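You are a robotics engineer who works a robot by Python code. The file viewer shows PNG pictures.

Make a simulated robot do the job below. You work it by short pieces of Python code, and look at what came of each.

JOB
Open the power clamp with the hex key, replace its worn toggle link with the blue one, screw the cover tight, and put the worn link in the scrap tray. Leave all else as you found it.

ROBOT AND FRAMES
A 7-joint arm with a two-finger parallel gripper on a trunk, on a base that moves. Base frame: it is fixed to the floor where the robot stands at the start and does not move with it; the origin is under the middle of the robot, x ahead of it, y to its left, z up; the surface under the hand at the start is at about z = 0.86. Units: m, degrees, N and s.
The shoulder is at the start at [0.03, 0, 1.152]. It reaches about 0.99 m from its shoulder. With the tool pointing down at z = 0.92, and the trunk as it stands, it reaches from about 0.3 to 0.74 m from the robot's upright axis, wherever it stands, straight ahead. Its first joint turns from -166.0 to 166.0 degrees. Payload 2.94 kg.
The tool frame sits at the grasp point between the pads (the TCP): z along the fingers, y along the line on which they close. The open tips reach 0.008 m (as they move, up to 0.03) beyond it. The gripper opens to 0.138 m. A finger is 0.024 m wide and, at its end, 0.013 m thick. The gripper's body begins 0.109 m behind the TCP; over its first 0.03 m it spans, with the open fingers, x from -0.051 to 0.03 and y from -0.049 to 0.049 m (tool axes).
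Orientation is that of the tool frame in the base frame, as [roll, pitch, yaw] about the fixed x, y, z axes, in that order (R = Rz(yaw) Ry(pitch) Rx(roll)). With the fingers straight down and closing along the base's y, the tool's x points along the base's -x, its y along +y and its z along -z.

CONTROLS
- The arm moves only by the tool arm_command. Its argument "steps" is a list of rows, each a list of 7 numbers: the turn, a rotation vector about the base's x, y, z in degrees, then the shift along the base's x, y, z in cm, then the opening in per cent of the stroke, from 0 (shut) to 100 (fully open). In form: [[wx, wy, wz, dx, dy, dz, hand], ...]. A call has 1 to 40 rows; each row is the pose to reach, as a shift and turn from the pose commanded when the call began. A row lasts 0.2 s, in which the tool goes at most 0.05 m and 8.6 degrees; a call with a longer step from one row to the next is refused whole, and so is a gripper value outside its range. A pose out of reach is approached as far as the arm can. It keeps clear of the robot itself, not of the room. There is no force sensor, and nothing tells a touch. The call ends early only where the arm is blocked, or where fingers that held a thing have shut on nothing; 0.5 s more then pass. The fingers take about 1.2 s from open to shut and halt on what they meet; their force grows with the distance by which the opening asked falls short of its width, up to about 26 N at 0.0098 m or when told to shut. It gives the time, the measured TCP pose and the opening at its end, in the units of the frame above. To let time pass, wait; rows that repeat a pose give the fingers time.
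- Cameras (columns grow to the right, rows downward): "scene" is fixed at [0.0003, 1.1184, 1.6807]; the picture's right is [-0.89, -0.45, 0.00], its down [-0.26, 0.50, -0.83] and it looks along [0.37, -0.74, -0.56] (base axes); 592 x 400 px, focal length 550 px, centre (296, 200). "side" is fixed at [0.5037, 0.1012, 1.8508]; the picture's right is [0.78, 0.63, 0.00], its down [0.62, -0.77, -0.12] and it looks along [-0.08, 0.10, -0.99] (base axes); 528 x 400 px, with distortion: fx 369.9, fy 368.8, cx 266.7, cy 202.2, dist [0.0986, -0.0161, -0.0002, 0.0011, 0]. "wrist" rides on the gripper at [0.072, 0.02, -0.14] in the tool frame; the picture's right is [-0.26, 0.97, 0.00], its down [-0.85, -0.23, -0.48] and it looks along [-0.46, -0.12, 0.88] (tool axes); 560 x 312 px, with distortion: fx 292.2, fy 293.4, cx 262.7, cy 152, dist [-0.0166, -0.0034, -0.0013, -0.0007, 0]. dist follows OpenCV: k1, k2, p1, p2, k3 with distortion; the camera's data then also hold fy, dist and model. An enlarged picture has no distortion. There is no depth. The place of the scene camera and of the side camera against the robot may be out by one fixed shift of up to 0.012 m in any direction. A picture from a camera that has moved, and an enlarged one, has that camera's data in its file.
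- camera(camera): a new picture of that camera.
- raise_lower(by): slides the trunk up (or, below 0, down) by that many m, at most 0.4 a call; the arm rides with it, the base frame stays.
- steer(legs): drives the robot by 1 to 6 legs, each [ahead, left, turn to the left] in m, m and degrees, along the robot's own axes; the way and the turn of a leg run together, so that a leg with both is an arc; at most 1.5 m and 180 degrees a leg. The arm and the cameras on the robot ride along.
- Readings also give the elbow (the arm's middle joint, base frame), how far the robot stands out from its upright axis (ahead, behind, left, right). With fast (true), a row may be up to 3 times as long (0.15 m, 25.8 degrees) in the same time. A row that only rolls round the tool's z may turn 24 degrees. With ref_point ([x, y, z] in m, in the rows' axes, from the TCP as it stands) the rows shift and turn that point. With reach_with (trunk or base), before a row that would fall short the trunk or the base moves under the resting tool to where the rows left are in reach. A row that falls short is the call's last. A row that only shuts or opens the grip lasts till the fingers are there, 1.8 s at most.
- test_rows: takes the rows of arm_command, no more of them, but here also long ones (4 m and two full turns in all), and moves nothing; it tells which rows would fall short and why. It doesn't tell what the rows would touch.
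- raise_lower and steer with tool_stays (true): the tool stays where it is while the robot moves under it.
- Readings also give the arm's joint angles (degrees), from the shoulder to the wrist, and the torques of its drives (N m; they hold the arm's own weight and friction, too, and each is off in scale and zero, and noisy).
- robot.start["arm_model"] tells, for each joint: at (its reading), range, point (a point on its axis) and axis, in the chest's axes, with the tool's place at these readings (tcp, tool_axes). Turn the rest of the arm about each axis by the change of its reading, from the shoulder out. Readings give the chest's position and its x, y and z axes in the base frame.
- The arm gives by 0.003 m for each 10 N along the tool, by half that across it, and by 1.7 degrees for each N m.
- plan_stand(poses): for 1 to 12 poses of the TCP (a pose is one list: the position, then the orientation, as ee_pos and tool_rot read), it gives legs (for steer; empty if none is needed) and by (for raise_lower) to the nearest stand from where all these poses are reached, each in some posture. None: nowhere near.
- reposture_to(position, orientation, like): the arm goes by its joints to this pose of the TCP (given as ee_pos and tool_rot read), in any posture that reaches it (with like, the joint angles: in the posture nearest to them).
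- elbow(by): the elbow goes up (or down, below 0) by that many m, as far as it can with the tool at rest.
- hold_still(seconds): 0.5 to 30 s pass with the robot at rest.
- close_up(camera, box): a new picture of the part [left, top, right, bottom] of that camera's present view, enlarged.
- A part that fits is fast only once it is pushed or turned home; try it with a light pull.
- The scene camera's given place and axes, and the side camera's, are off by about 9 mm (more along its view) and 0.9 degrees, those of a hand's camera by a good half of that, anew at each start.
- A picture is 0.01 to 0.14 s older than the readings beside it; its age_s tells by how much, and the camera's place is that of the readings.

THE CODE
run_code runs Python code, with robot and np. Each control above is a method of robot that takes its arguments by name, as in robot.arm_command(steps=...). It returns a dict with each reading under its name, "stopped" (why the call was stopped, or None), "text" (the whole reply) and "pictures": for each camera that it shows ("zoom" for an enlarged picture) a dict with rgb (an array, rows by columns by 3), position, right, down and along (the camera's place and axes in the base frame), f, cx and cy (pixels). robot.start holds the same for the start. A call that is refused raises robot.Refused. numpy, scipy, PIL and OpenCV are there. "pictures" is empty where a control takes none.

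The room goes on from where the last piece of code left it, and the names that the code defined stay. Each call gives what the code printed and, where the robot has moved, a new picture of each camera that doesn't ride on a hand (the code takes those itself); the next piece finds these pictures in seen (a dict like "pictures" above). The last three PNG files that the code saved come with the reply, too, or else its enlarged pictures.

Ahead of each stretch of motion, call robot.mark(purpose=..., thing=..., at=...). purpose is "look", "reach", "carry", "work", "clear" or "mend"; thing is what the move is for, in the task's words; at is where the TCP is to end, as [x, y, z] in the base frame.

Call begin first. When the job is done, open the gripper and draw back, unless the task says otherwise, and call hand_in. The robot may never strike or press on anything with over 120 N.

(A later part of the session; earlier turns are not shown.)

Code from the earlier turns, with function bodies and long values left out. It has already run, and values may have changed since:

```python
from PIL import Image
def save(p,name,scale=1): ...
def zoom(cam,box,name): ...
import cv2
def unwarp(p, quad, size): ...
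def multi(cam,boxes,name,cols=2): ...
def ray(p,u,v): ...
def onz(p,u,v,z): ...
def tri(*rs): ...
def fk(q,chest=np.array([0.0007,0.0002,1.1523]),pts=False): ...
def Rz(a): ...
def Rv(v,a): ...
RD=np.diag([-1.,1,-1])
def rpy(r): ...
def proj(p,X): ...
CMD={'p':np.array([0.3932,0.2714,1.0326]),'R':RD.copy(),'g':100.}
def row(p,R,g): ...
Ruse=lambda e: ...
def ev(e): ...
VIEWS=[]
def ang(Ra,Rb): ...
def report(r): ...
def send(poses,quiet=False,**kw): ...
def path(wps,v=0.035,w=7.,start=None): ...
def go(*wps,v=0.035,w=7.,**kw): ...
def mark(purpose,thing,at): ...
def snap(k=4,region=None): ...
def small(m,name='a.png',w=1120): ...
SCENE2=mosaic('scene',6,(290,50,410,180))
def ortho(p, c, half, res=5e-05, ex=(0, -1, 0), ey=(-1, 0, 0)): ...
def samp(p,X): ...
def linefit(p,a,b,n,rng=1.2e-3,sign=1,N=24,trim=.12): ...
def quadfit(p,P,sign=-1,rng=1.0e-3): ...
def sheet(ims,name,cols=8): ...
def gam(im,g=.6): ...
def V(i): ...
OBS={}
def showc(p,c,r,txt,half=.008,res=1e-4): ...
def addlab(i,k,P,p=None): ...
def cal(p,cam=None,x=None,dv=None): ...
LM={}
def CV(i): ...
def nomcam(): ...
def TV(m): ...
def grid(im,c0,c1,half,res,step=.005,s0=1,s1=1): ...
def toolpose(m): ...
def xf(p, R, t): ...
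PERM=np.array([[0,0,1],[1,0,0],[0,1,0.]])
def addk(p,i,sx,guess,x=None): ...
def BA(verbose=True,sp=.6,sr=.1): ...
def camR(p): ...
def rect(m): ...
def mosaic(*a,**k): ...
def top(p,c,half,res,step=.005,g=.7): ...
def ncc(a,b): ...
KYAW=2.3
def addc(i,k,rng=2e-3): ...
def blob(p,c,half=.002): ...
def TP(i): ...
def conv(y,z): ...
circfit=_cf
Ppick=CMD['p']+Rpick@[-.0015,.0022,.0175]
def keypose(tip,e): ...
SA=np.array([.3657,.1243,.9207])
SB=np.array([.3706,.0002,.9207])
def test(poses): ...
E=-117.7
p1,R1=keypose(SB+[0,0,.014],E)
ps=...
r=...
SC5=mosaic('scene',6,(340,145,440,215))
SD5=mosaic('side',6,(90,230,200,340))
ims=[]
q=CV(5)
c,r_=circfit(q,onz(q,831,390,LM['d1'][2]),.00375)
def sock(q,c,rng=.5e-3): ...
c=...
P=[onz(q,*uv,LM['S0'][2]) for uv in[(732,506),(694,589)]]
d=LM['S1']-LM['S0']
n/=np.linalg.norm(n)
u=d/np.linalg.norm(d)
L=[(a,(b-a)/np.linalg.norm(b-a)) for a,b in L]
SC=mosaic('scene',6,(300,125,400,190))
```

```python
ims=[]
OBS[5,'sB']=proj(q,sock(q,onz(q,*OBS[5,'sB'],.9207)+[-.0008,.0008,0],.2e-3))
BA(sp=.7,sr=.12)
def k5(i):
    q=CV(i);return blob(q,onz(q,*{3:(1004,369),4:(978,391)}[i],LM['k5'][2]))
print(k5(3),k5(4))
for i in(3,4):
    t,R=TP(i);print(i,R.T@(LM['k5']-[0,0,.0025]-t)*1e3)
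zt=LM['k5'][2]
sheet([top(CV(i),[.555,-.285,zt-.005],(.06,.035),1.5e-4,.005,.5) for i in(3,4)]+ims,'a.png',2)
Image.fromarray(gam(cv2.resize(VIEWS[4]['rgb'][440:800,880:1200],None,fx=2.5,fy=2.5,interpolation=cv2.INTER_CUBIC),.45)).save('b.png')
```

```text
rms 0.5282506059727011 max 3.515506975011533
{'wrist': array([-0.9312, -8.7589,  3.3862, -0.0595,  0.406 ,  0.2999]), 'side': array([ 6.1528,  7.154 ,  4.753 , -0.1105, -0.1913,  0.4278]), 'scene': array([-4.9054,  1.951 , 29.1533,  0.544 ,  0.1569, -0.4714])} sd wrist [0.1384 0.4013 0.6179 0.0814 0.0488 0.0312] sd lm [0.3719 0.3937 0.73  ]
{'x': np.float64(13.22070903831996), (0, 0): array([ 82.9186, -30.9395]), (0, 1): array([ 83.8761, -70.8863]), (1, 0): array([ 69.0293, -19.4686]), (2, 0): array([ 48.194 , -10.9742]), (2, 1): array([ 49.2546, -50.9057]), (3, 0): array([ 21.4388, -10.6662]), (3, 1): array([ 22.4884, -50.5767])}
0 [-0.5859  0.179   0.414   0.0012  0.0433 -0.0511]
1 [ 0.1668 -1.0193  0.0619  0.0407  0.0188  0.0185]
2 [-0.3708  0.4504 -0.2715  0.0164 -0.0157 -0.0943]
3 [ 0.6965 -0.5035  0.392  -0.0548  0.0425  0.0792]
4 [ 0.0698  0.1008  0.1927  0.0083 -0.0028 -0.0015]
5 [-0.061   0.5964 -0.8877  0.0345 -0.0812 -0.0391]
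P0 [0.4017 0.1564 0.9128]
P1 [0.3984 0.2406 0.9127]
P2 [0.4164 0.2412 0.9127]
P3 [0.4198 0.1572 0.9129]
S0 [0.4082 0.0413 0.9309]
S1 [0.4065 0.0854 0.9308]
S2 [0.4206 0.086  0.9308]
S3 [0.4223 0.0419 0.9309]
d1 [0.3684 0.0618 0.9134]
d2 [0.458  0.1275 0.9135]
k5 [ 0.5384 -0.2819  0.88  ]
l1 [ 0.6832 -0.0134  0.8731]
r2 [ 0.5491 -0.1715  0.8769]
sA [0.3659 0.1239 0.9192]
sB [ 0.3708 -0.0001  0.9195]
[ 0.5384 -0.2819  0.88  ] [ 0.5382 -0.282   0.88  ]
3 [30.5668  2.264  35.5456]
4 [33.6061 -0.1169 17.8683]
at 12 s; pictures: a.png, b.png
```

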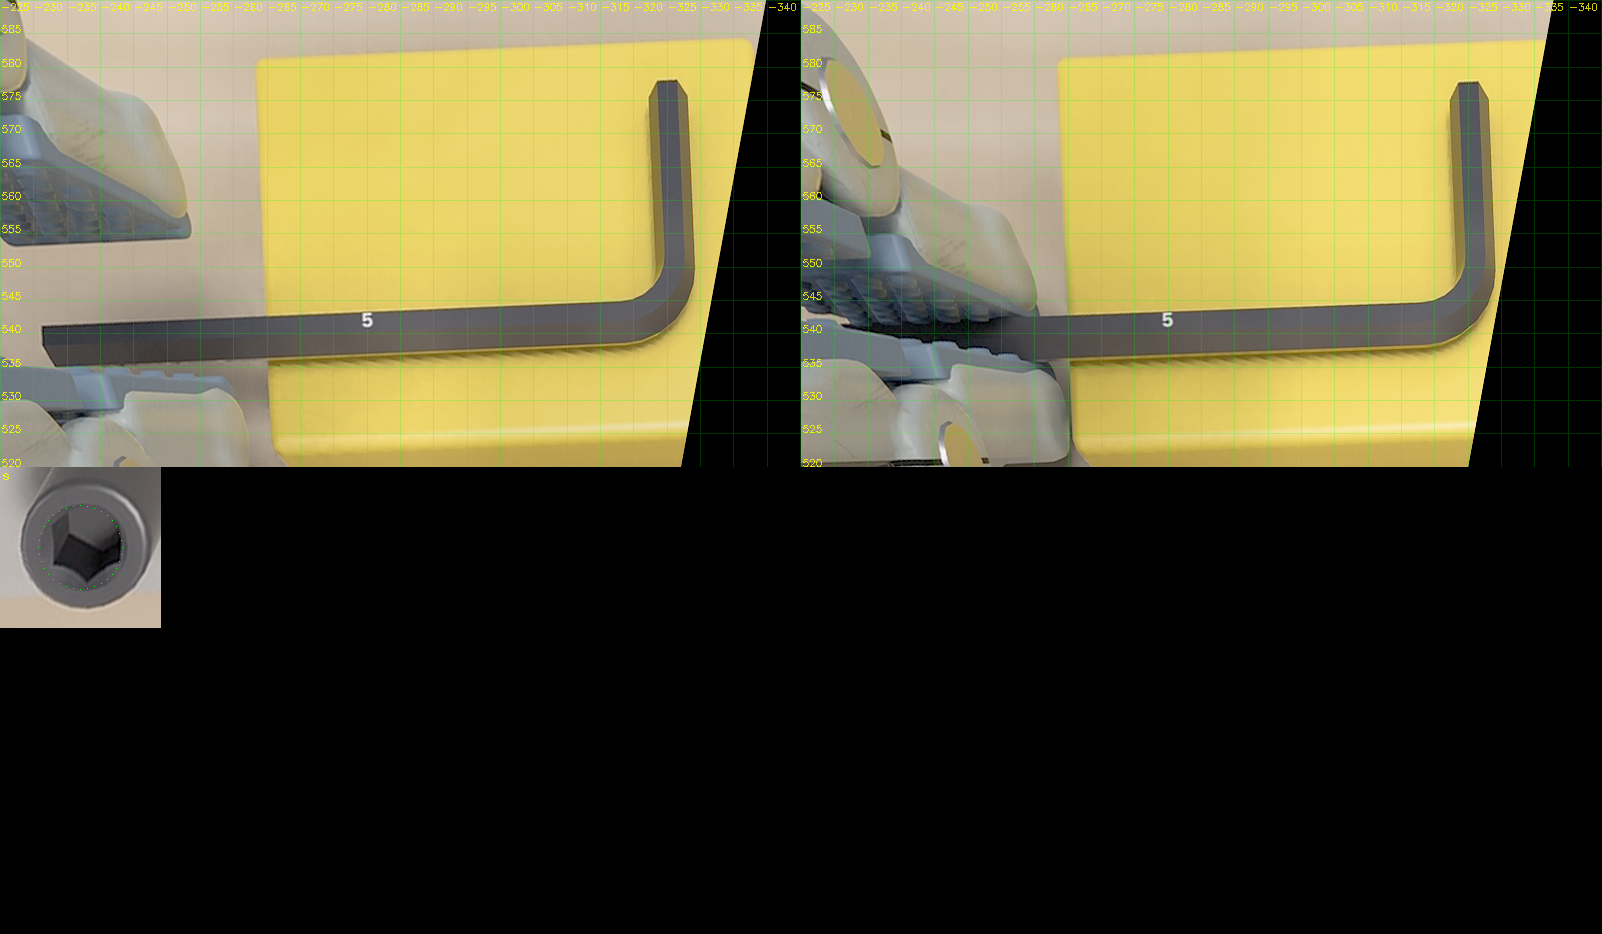

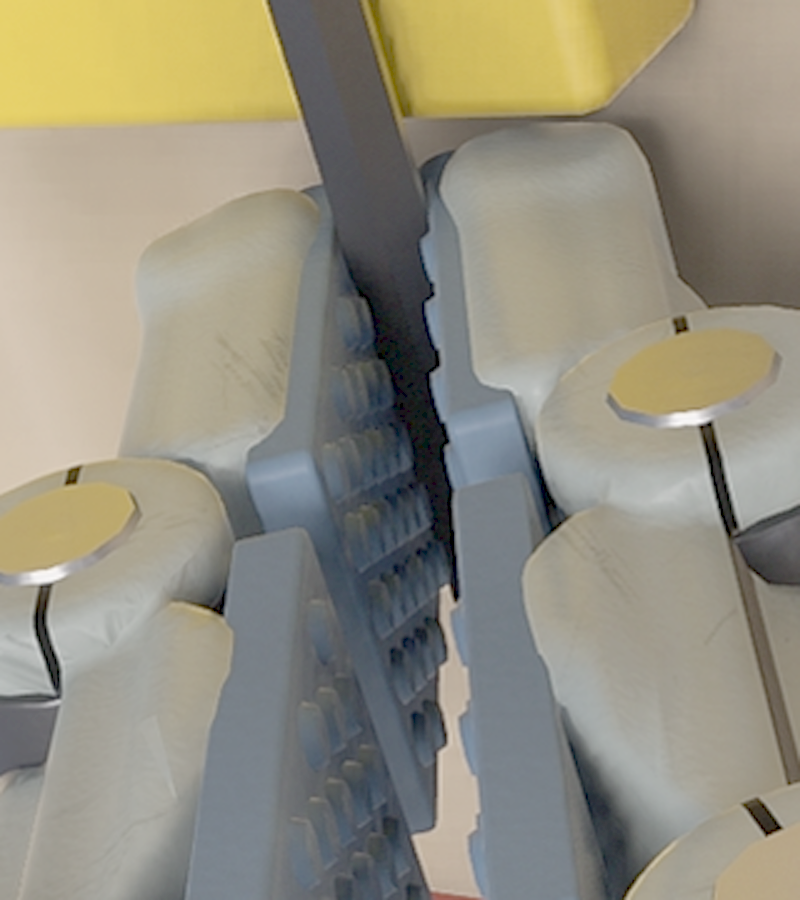

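```python
ZT=0.860
qq=cal(SC5); a1=onz(qq,174,247,ZT+.0025); a2=onz(qq,300,192.5,ZT+.0025); b2=onz(qq,373,216,ZT+.0025)
a=(a1-a2)/np.linalg.norm(a1-a2); print(a1,a2,b2,np.degrees(np.arctan2(a[1],a[0])))
com=a1-a*.058; yaw=np.degrees(np.arctan2(a[1],a[0])); Rk=Rz(yaw)@RD
ps=path([(CMD['p']+[-.01,-.04,.02],Rv(CMD['R'][:,0],10)@CMD['R'],4),([com[0],com[1],.95],Rk,10),([com[0],com[1],ZT+.025+.010],None,None,.02)])
print(ps[0][1][:,2],CMD['R'][:,2])
if test(ps):
    mark('mend','fallen hex key',[com[0],com[1],ZT+.025]); r=send(ps)
    m=snap(); SC=mosaic('scene',6,(340,130,440,200)); small(m); sheet([SC['rgb'],top(CV(6),[com[0],com[1],ZT+.0025],.06,2e-4,.01)],'b.png')
```

```text
[ 0.4057 -0.1195  0.8625] [ 0.3705 -0.1916  0.8625] [ 0.3338 -0.1874  0.8625] 63.959562924087074
[-0.7253  0.3808 -0.5736] [-0.7668  0.4026 -0.5   ]
every row is in reach
t 15.1 pos [ 0.3795 -0.171   0.8951] err mm [-0.7   0.66  0.1 ] rot err [0.09 0.18 0.24] open 0.014 stopped None
   q [22.2, 26.7, -4.5, 124.9, 4.3, 28.6, -94.2] tau [-1.04, -13.64, -0.21, -5.12, -0.06, -0.04, 0.17] chest [0.0006, 0.0003, 1.152]
view 6
at 15 s; pictures: scene, side, a.png, b.png
```

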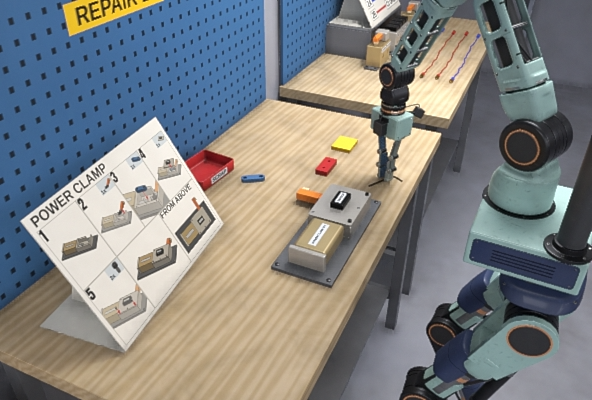

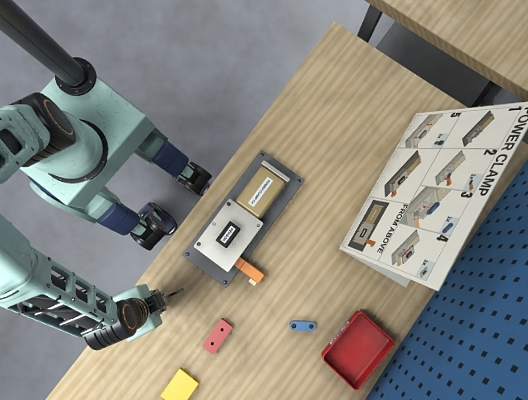

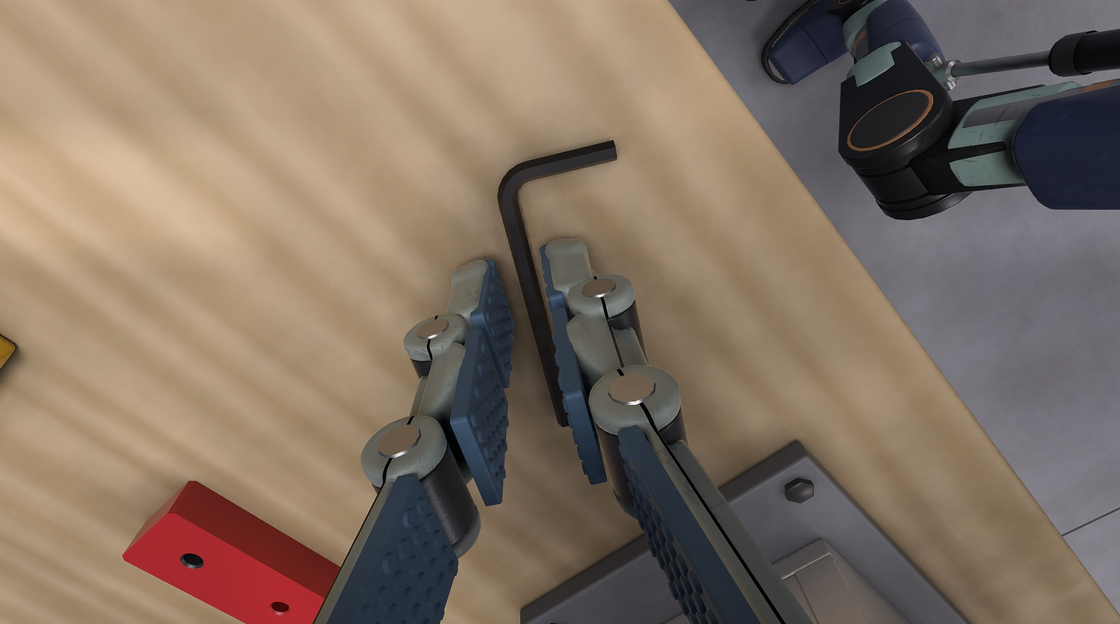

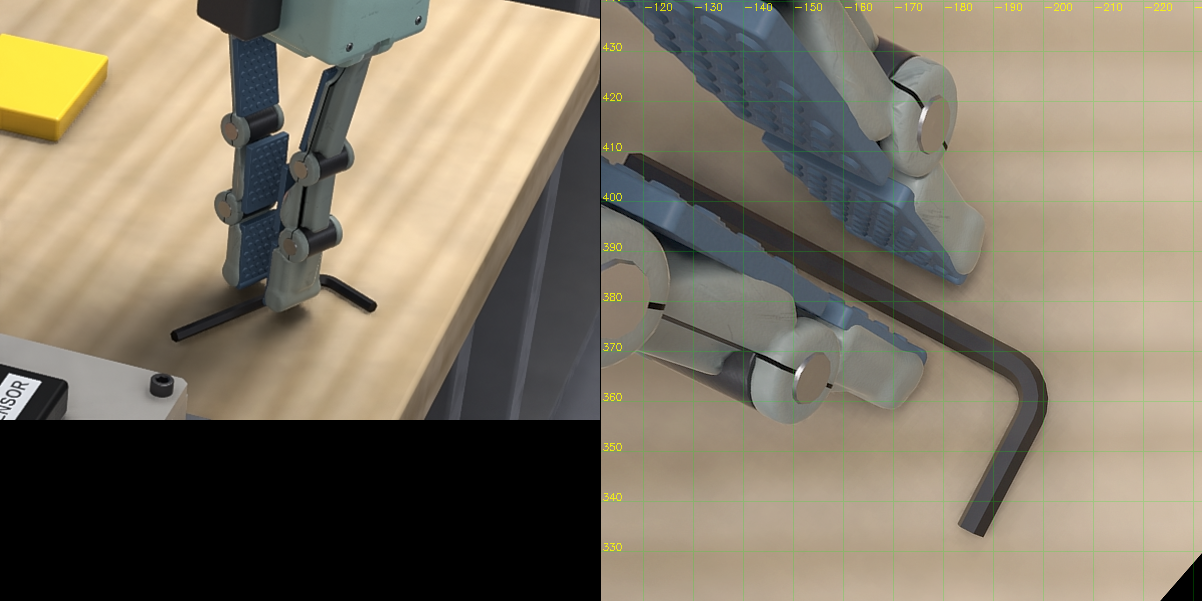

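```python
def tview(m,z,c=(.02,0),half=(.045,.05),res=1.5e-4,g=.55): return grid(gam(ortho(TV(m),[c[0],c[1],z],half,res,(0,1,0),(-1,0,0)),g),c[1],c[0],half,res,.005,1,-1)
def keyxy(m,z,xs=.03):
    q=TV(m)
    l=linefit(q,[.016,-.003,z],[xs-.008,-.003,z],[0,-1,0],rng=.003,trim=0);r_=linefit(q,[.016,.003,z],[xs-.008,.003,z],[0,1,0],rng=.003,trim=0)
    u=linefit(q,[xs+.003,.01,z],[xs+.003,.032,z],[1,0,0],rng=.004,trim=0);d=linefit(q,[xs-.003,.01,z],[xs-.003,.032,z],[-1,0,0],rng=.004,trim=0)
    print('long y',(np.array(l)[:,1])*1e3,np.array(r_)[:,1]*1e3,'short x',np.array(u)[:,0]*1e3,np.array(d)[:,0]*1e3)
keyxy(m,.0326)
im0=tview(m,.0326)
r=go((CMD['p']+Rk@[-.002,0,.0075],None,None),v=.004)
m=snap(4,(180,30,380,200)); keyxy(m,.0251,.032)
sheet([im0,tview(m,.0251)],'a.png')
```

```text
long y [-2.063  -1.8643] [3.8846 4.0651] short x [35.5094 34.8034] [29.5846 28.8744]
t 15.9 pos [ 0.3805 -0.1701  0.8877] err mm [-0.57 -0.24  0.2 ] rot err [0.09 0.18 0.24] open 0.014 stopped None
   q [20.5, 28.0, -6.2, 124.7, 6.2, 27.7, -95.7] tau [-1.32, -12.95, -0.46, -4.98, -0.06, -0.19, 0.19] chest [0.0004, 0.0003, 1.1526]
view 7
long y [-0.8966 -0.634 ] [4.9943 5.2509] short x [37.7292 37.0698] [31.8417 31.163 ]
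at 16 s; pictures: scene, side, a.png
```

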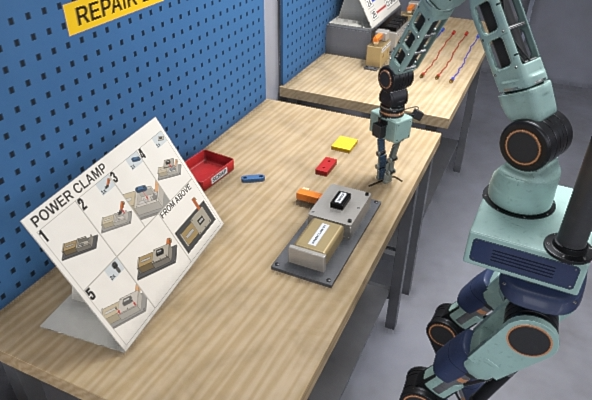

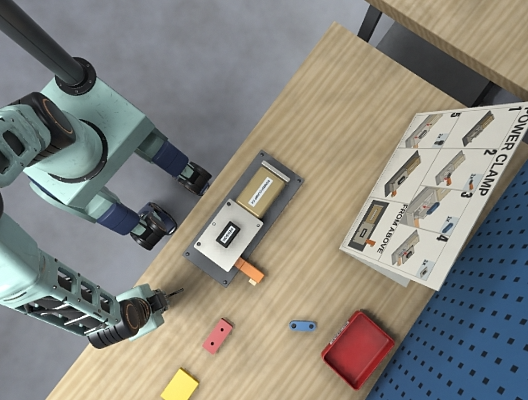

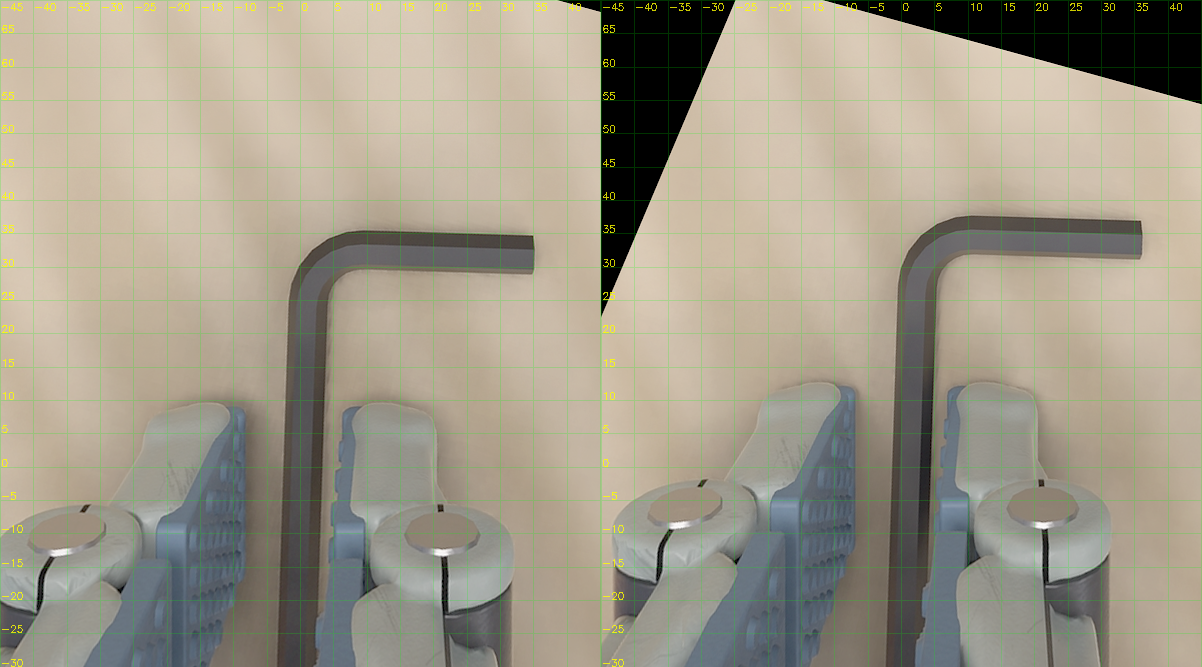

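```python
Rk=Rk@Rz(1.8)
r=go((CMD['p']+Rk@[.0015,.0015,.002],Rk,None),(CMD['p']+Rk@[.0015,.0015,.0042],Rk,None))
m=snap(4,(180,30,380,200)); keyxy(m,.0223,.032); im0=tview(m,.0223)
r=go((None,None,1.5),(None,None,1.5))
m=snap(4,(180,30,380,200)); keyxy(m,.0212,.032)
SC=mosaic('scene',6,(340,130,440,200))
sheet([im0,tview(m,.0212),SC['rgb']],'a.png')
```

```text
t 16.5 pos [ 0.3803 -0.1703  0.8876] err mm [1.25 0.19 4.3 ] rot err [-0.   -0.22  0.34] open 0.0137 stopped None
   q [20.4, 27.9, -6.4, 124.9, 6.7, 27.3, -94.5] tau [-0.91, -7.49, -0.59, -2.35, -0.04, 0.01, 0.27] chest [-0.0008, 0.0012, 1.1531]
view 8
long y [-1.0658 -1.0067] [4.7383 4.7857] short x [38.4299 38.3214] [32.5886 32.4853]
t 21.9 pos [ 0.3765 -0.1696  0.8882] err mm [-2.55  0.89  4.9 ] rot err [ 0.04 -0.14  0.14] open 0.0066 stopped None
   q [20.4, 27.9, -6.4, 125.2, 6.8, 27.1, -94.4] tau [-0.27, -9.92, -1.08, -5.01, -0.23, -1.12, 0.12] chest [-0.001, 0.0013, 1.153]
view 9
long y [-2.8604 -2.9146] [2.8799 2.8773] short x [38.3996 38.4236] [32.5478 32.5916]
at 22 s; pictures: scene, side, a.png
```

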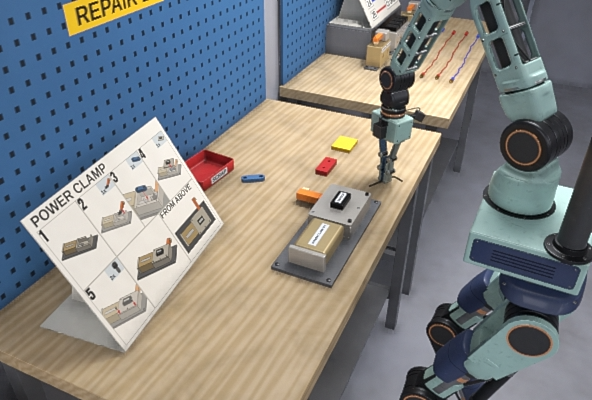

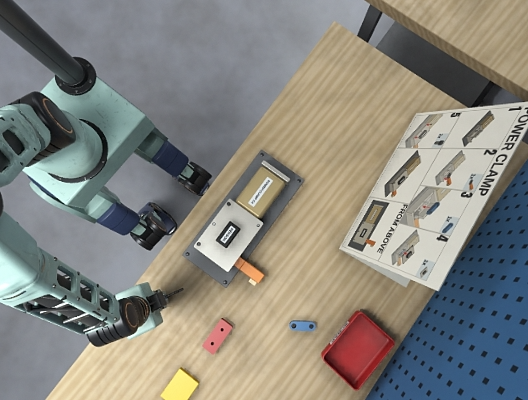

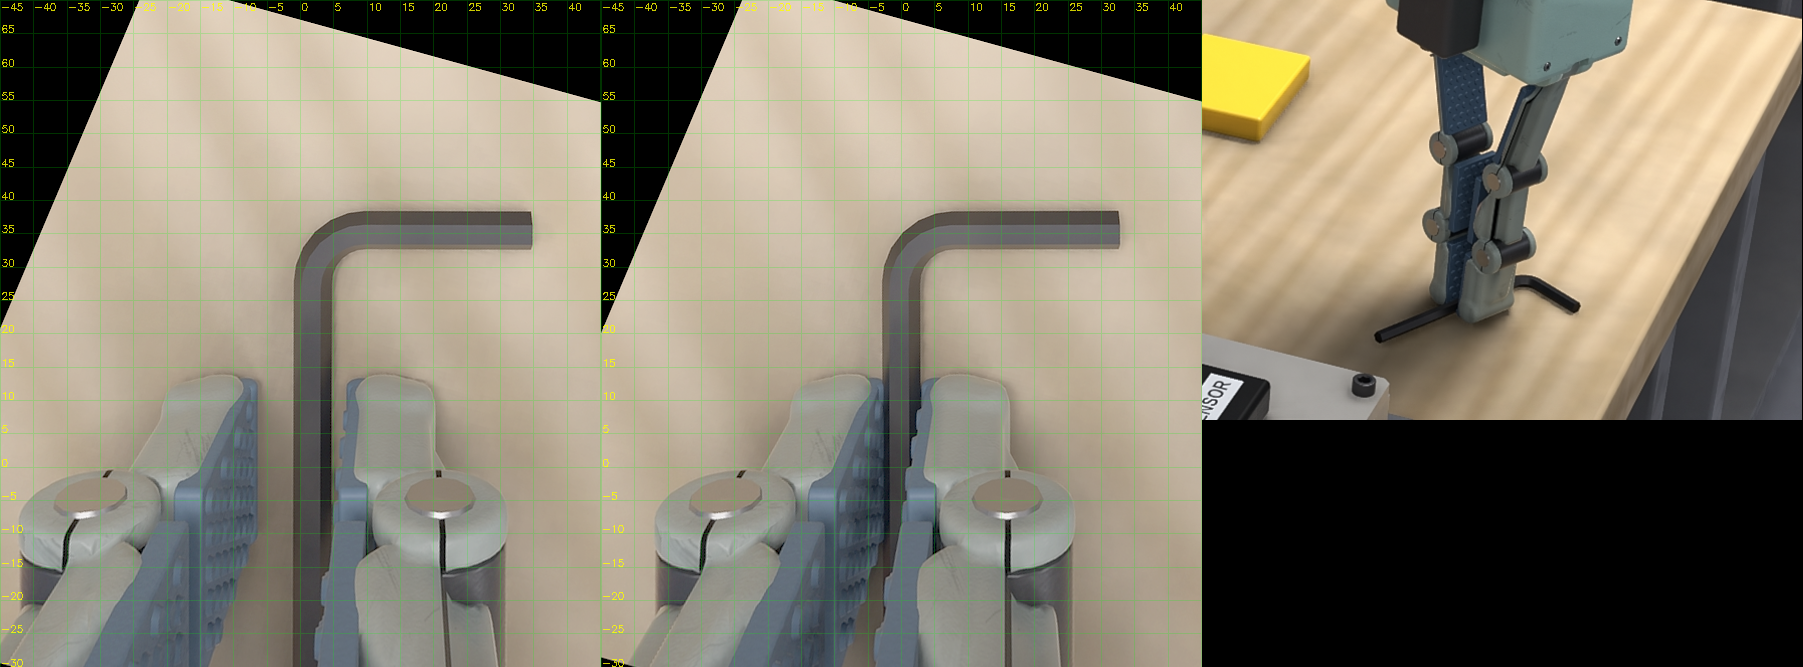

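```python
def knuck(m):
    q=xf(TV(m),PERM,np.zeros(3));o=m['read']['opening'];y=o/2+.0138;z=-.0755+np.sqrt(.066**2-(y-.0344)**2)
    c=[circfit(q,[s*y,z,.0132],.00395,rng=1.2e-3,sign=0,fixr=True)[0] for s in(-1,1)]
    print('knuckles',c[0][:2]*1e3,c[1][:2]*1e3,'-> opening',(c[1][0]-c[0][0])*1e3-27.8)
for i in(3,4,5,6,8,9):knuck(VIEWS[i])
r=go(([.378,-.170,.889],None,None),([.378,-.170,.893],None,None),v=.003)
m=snap(4,(180,30,380,200)); keyxy(m,.025,.033);knuck(m)
SC=mosaic('scene',6,(340,130,440,200))
sheet([tview(m,.025),cv2.resize(SC['rgb'][150:400,130:430],None,fx=2.6,fy=2.6,interpolation=cv2.INTER_CUBIC)],'a.png')
```

```text
knuckles [-21.4606 -10.6273] [ 21.4626 -10.5743] -> opening 15.123184886166488
knuckles [-15.7732 -11.9812] [ 15.8107 -11.9185] -> opening 3.7839691980229055
knuckles [-12.8985 -12.831 ] [ 12.9329 -12.8292] -> opening -1.9686395775363295
knuckles [-20.839  -10.7888] [ 20.7585 -10.6963] -> opening 13.79749857915684
knuckles [-20.7194 -10.7636] [ 20.636  -10.7646] -> opening 13.555415260675513
knuckles [-16.6677 -11.7692] [ 16.6793 -11.7094] -> opening 5.547051030763743
t 23.2 pos [ 0.3773 -0.1695  0.8946] err mm [-0.7  0.5  1.6] rot err [-0.   -0.22  0.14] open 0.0066 stopped None
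   q [20.3, 26.8, -6.6, 125.5, 6.5, 27.8, -94.2] tau [-0.72, -13.68, -0.53, -5.36, -0.11, 0.13, 0.2] chest [-0.0009, 0.0006, 1.153]
view 10
long y [-3.4288 -3.4677] [2.442  2.4272] short x [37.4128 37.4183] [31.4826 31.5047]
knuckles [-16.6653 -11.7657] [ 16.6793 -11.7098] -> opening 5.544590555323378
at 23 s; pictures: scene, side, a.png
```

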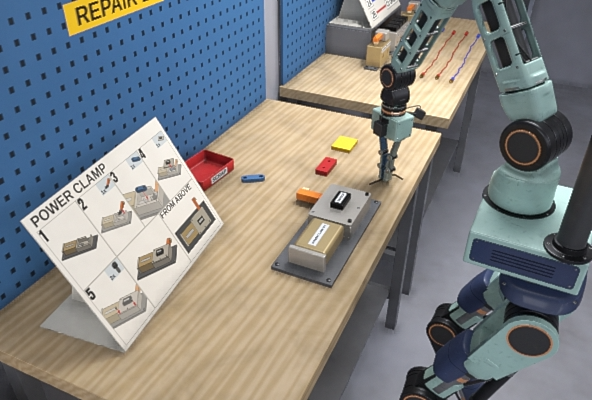

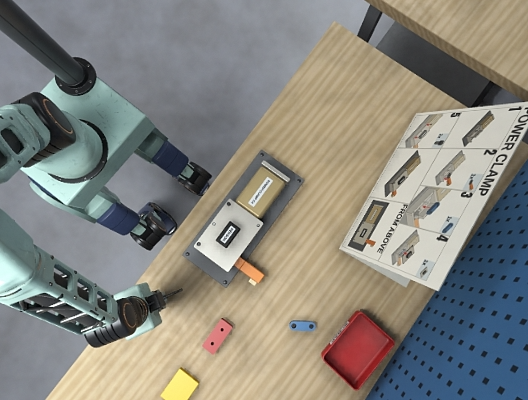

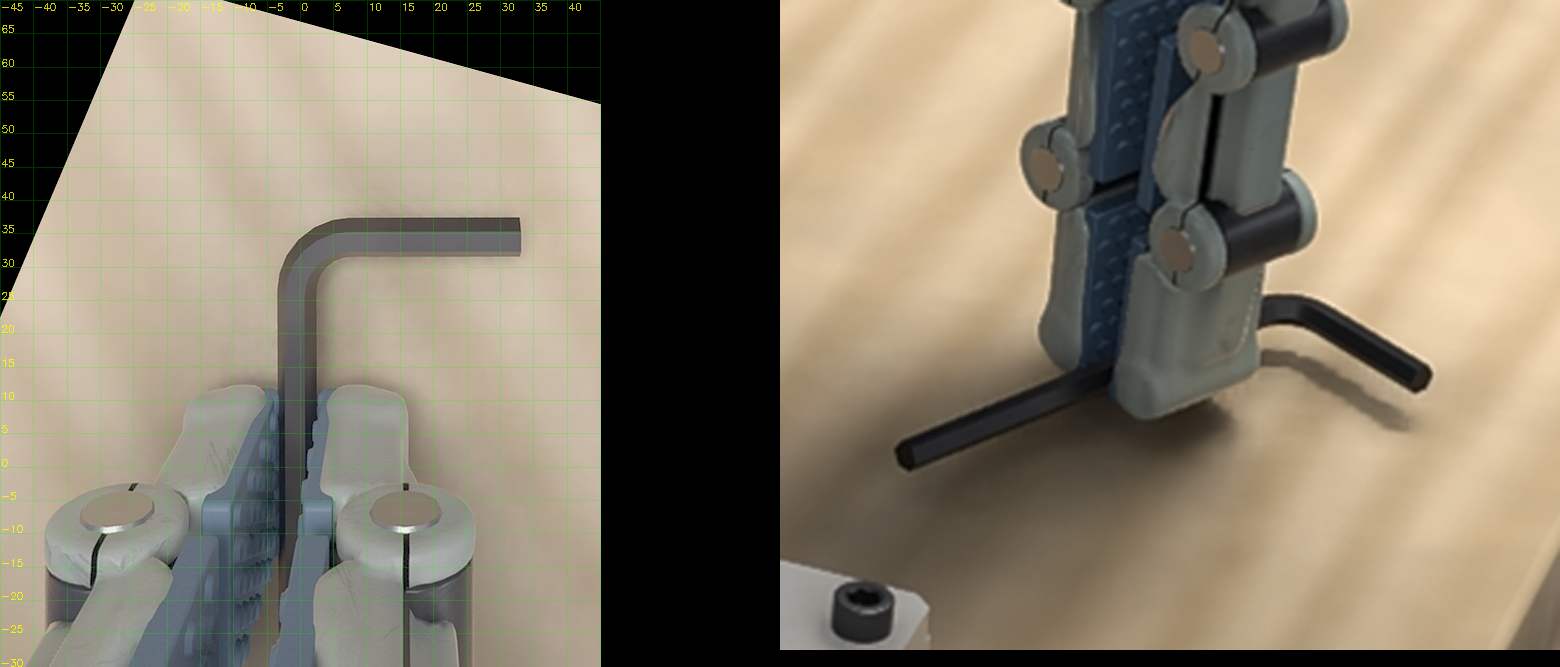

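```python
ZT=.8612
Rb=Rz(92.3)@RD; pb=np.array([.5605,-.2385,.9075])
ps=path([([.40,-.178,.903],Rz(70)@RD,None),([.48,-.21,.913],Rz(83)@RD,None),(pb+[-.006,.002,.004],Rb,None),(pb,None,None)],v=.02,w=4)
if test(ps):
    mark('mend','fallen hex key',pb); r=send(ps)
    m=snap(); keyxy(m,.025,.033);knuck(m); small(m)
    i=len(VIEWS)-1; SD=mosaic('side',6,(140,310,250,400))
    sheet([top(CV(i),[.55,-.225,.877],(.07,.04),2e-4,.01),SD['rgb']],'b.png')
```

```text
every row is in reach
t 26.0 pos [ 0.56   -0.2391  0.9068] err mm [-0.5 -0.6 -0.7] rot err [-0.1 -0.1  0. ] open 0.0066 stopped None
   q [25.4, 46.9, 1.7, 82.1, -1.6, 50.8, -115.5] tau [-0.82, -21.6, -0.31, -7.61, -0.14, -0.03, 0.15] chest [-0.001, 0.0005, 1.153]
view 11
long y [-3.428  -3.4808] [2.4293 2.3649] short x [37.4167 37.4167] [31.4918 31.5956]
knuckles [-16.643  -11.7791] [ 16.6577 -11.68  ] -> opening 5.500624267516326
at 26 s; pictures: scene, side, a.png, b.png
```

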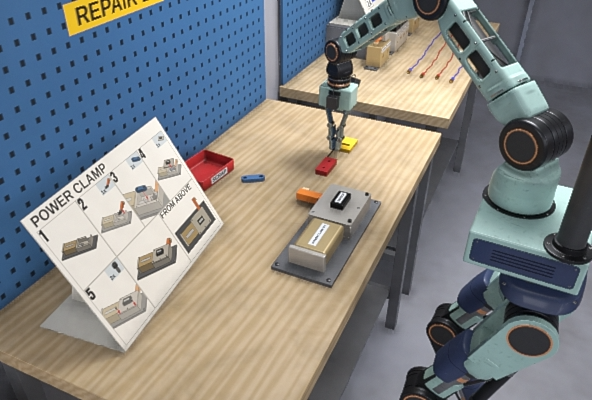

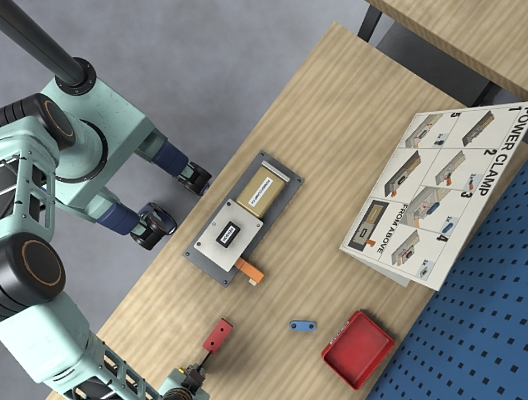

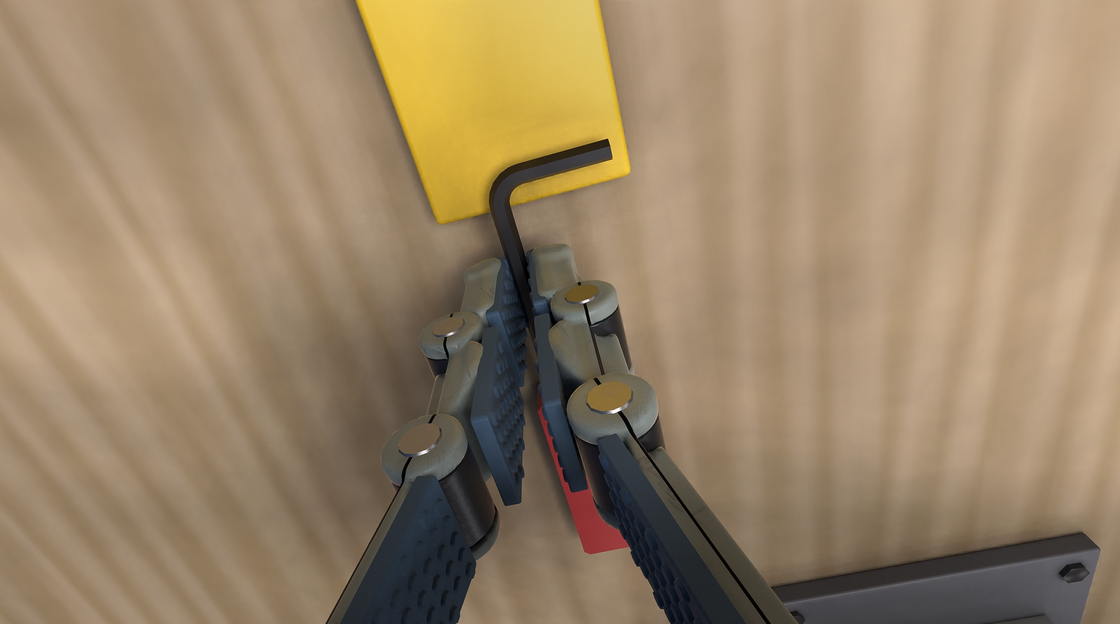

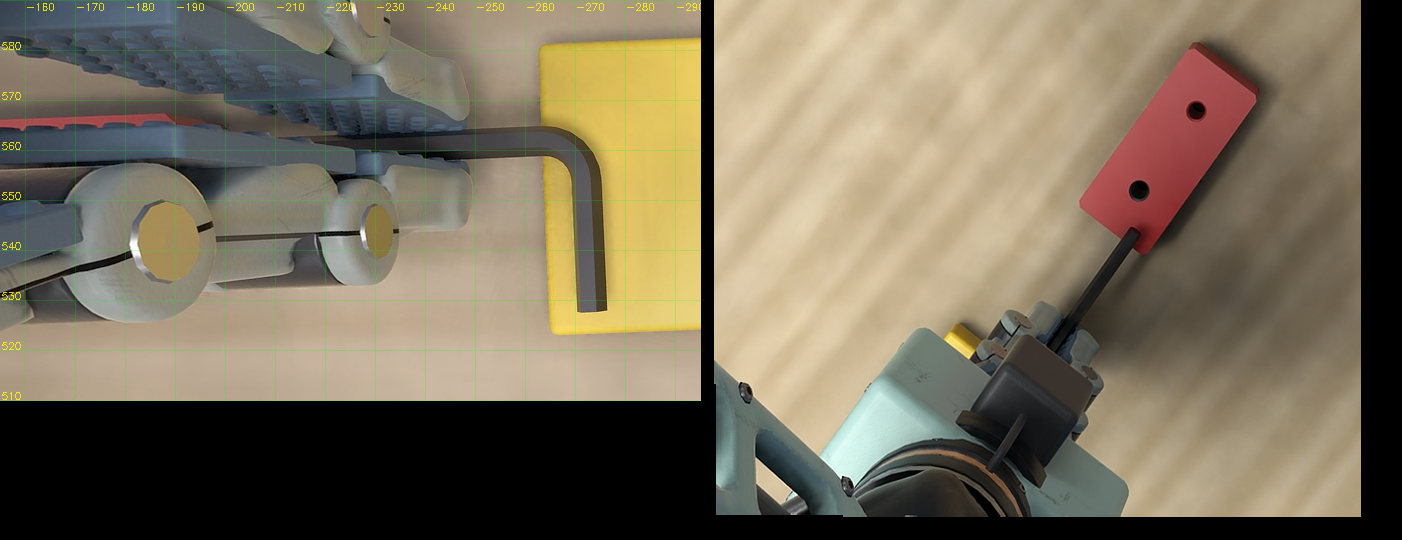

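```python
r=go((pb+[0,.001,-.004],None,None),v=.002); r=go((None,None,10))
Rm=Rz(KYAW)@Rv([0,1,0],30)@Rz(90)@RD
kc=np.array([.5603,-.2375,.879]); ps=[]
for s in np.linspace(0,1,6)[1:]:
    R=Rz(KYAW)@Rv([0,1,0],30*s)@Rz(90)@RD; ps.append((kc+s*.016*ev(92.3)-R@[0,0,.0245-.004*s],R,10))
if test(ps):
    r=send(ps); m=snap(); i=len(VIEWS)-1; small(m)
    SC=mosaic('scene',6,(280,110,380,180))
    sheet([tview(m,.0205,(.025,0)),SC['rgb']],'b.png')
```

```text
t 26.9 pos [ 0.5607 -0.2378  0.9042] err mm [ 0.2 -0.3  0.7] rot err [-0.19 -0.21  0.  ] open 0.0066 stopped None
   q [25.2, 47.2, 1.6, 82.3, -1.7, 50.1, -115.3] tau [-0.38, -20.86, 0.32, -7.38, -0.06, -0.03, 0.11] chest [-0.001, 0.0006, 1.153]
t 27.5 pos [ 0.5606 -0.2379  0.9043] err mm [ 0.1 -0.4  0.8] rot err [ 0.21 -0.19 -0.  ] open 0.0139 stopped None
   q [25.5, 47.5, 1.9, 81.8, -1.5, 50.8, -115.6] tau [-0.71, -20.68, 0.5, -7.39, -0.02, -0.09, 0.14] chest [-0.001, 0.0007, 1.153]
every row is in reach
t 29.1 pos [ 0.5703 -0.2202  0.8973] err mm [0.4  0.9  0.55] rot err [-0.   0.1 -0.2] open 0.0139 stopped None
   q [17.2, 81.0, -2.8, 21.5, -7.6, 105.8, -110.7] tau [-0.7, -25.32, -0.27, -7.78, -0.3, 0.81, 0.14] chest [-0.0013, 0.0007, 1.1531]
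view 12
at 29 s; pictures: scene, side, a.png, b.png
```

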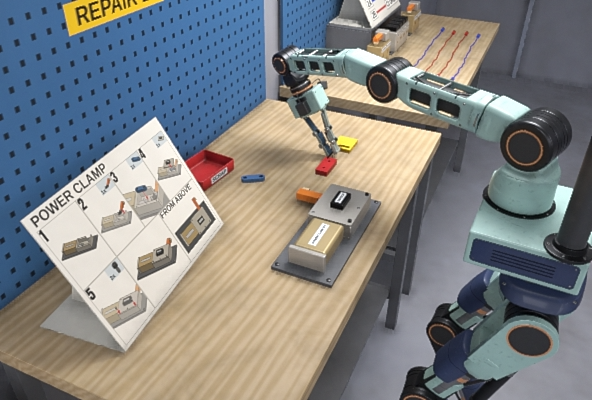

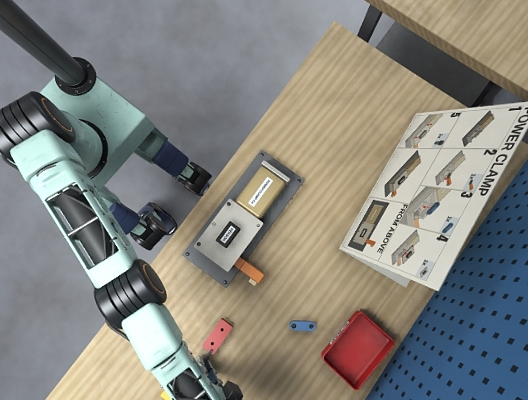

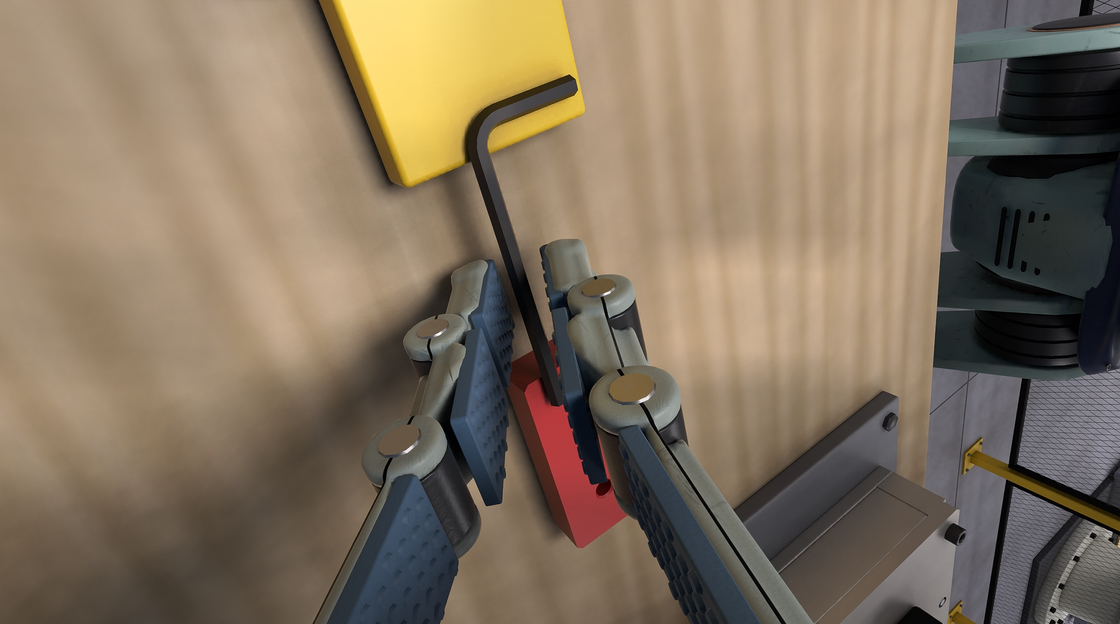

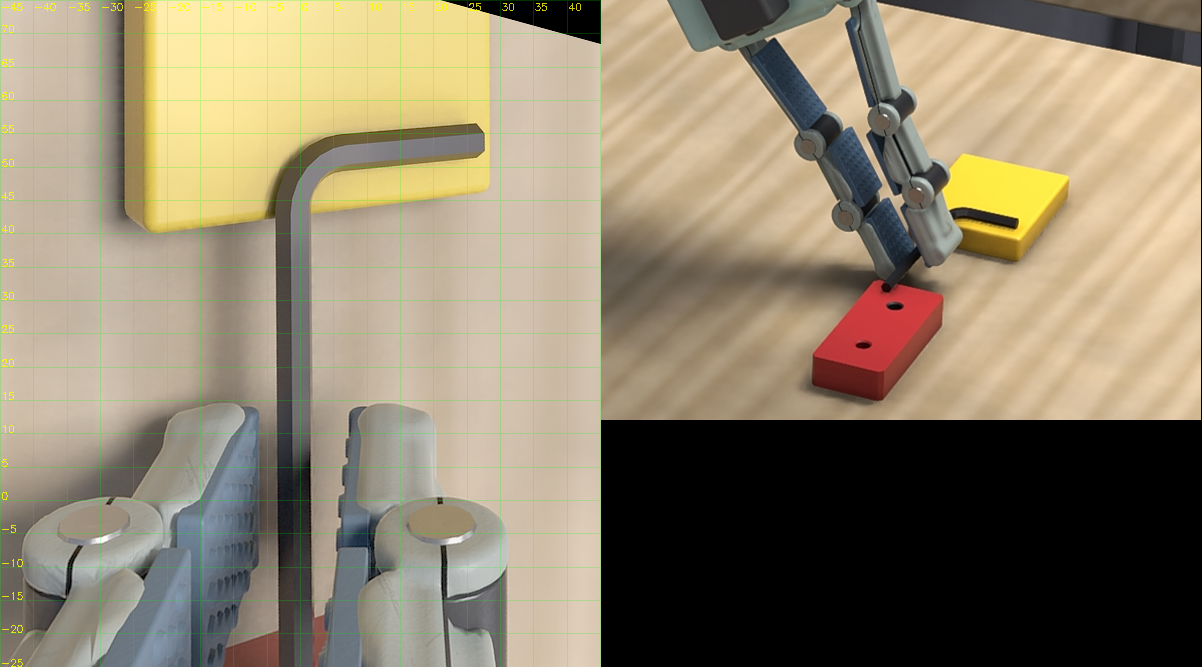

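```python
mark('reach','hex key',CMD['p']+Rm@[0,-.0007,.0035])
r=go((CMD['p']+Rm@[0,-.0007,.0035],None,None),v=.002); r=go((None,None,0))
m=snap(4,(180,0,380,200)); knuck(m); im0=tview(m,.017,(.025,0))
Pm=CMD['p'].copy()
r=go((Pm+[0,0,.008],None,None),v=.002)
m=snap(4,(180,0,380,200)); knuck(m)
SC=mosaic('scene',6,(280,110,380,180))
sheet([im0,tview(m,.017,(.025,0)),SC['rgb']],'b.png')
```

```text
t 29.9 pos [ 0.5691 -0.2214  0.8937] err mm [ 0.34 -0.25  0.33] rot err [ 0.09  0.2  -0.2 ] open 0.0139 stopped None
   q [17.2, 80.6, -2.8, 23.0, -7.6, 104.7, -110.6] tau [-0.7, -25.05, -0.42, -8.1, -0.36, 0.87, 0.17] chest [-0.0009, 0.0006, 1.153]
t 30.6 pos [ 0.569  -0.2214  0.8937] err mm [ 0.24 -0.25  0.33] rot err [ 0.1  0.1 -0.2] open 0.0053 stopped None
   q [17.2, 80.7, -2.8, 22.9, -7.6, 104.8, -110.6] tau [-0.68, -25.0, -0.38, -8.06, -0.37, 0.95, 0.18] chest [-0.001, 0.0006, 1.153]
view 13
knuckles [-15.7933 -11.9423] [ 15.8572 -11.9261] -> opening 3.8505691259405666
t 31.7 pos [ 0.5681 -0.2211  0.9009] err mm [-0.66  0.05 -0.47] rot err [ 0.1  0.1 -0.2] open 0.0053 stopped None
   q [17.2, 80.0, -2.8, 22.9, -7.7, 105.4, -110.7] tau [-0.87, -25.0, -0.61, -8.34, -0.38, 1.07, 0.13] chest [-0.001, 0.0006, 1.153]
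view 14
knuckles [-15.8045 -11.9499] [ 15.8608 -11.9232] -> opening 3.865320448994705
at 32 s; pictures: scene, side, b.png
```

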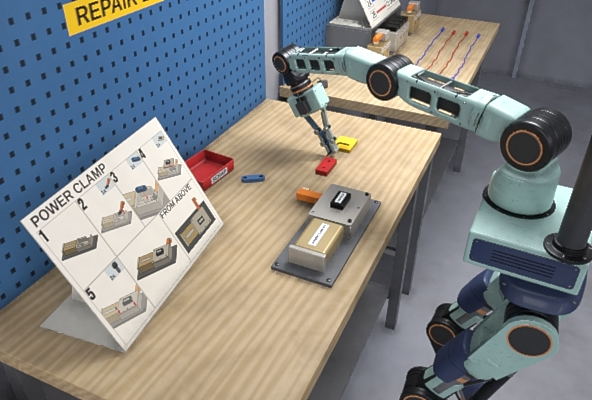

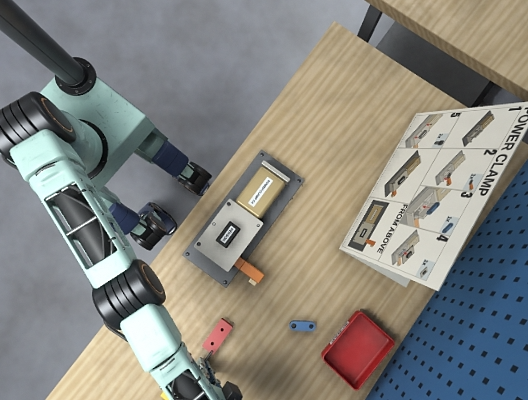

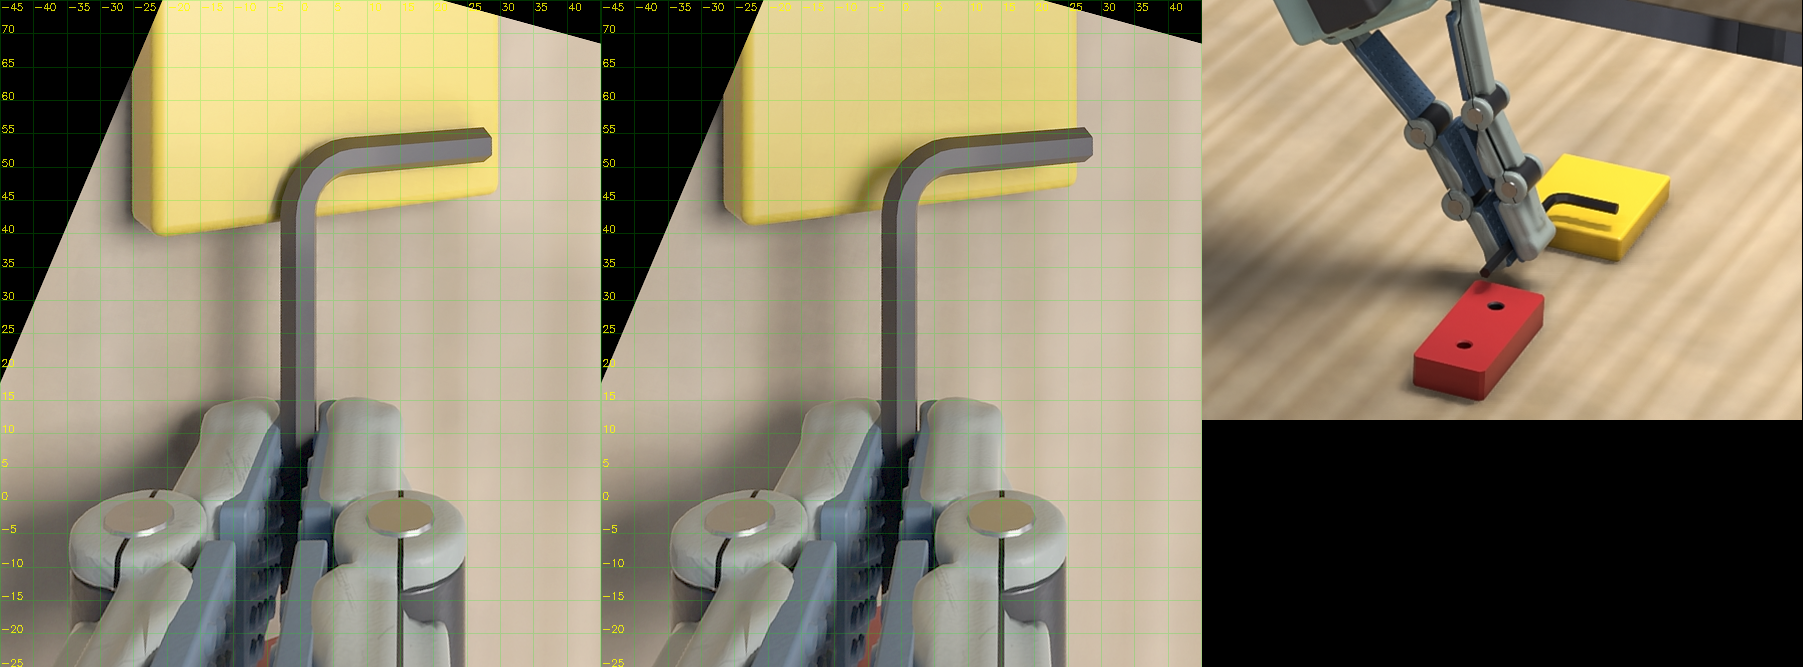

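```python
c,r_=circfit(CV(2),onz(CV(2),1094,698,.8762),.0036);print(c,r_)
c,r_=circfit(CV(1),onz(CV(1),282,709,.8762),.0036);print(c,r_)
R1H=np.array([c[0],c[1],.877]);R2H=LM['r2'].copy()
TIPM=np.array([.0513,.0286,.0335])
def Rtilt(t): return Rz(KYAW)@Rv([0,1,0],t)@Rz(90)@RD
g0=CMD['p']+Rm@[0,0,.017]; g1=R1H+[0,0,.008]-Rtilt(-60)@TIPM+Rtilt(-60)@[0,0,.017]
print(g0,g1)
PS=[]
for s in np.linspace(0,1,21)[1:]:
    R=Rtilt(30-90*s);g=g0+(g1-g0)*s;g[2]=g0[2]+(g1[2]+.004-g0[2])*np.sin(min(1,s*1.6)*np.pi/2)-.004*s**4
    PS.append((g-R@[0,0,.017],R,0))
print(min((p+R@TIPM)[2] for p,R,_ in PS))
if test(PS):
    mark('carry','hex key',PS[-1][0]); r=send(PS[:9])
    m=snap(4,(180,0,380,200)); knuck(m)
    sheet([tview(14,.017,(.025,0)),tview(m,.017,(.025,0))],'b.png')
```

```text
[ 0.5474 -0.1316  0.8762] 0.0035418454882771224
[ 0.5474 -0.1314  0.8762] 0.0035261775520587907
[ 0.5603 -0.2215  0.8867] [ 0.5454 -0.0802  0.918 ]
0.885
every row is in reach
t 34.0 pos [ 0.5503 -0.1589  0.9356] err mm [-0.16 -0.89  0.4 ] rot err [-0.   0.1  0. ] open 0.0053 stopped None
   q [21.4, 34.1, 3.6, 102.0, 2.7, 34.4, -112.9] tau [-1.07, -17.34, 0.05, -7.36, -0.06, -0.29, 0.18] chest [-0.0008, 0.0006, 1.153]
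view 15
knuckles [-15.8468 -11.9337] [ 15.8491 -11.9329] -> opening 3.895942106768487
at 34 s; pictures: scene, side, b.png
```

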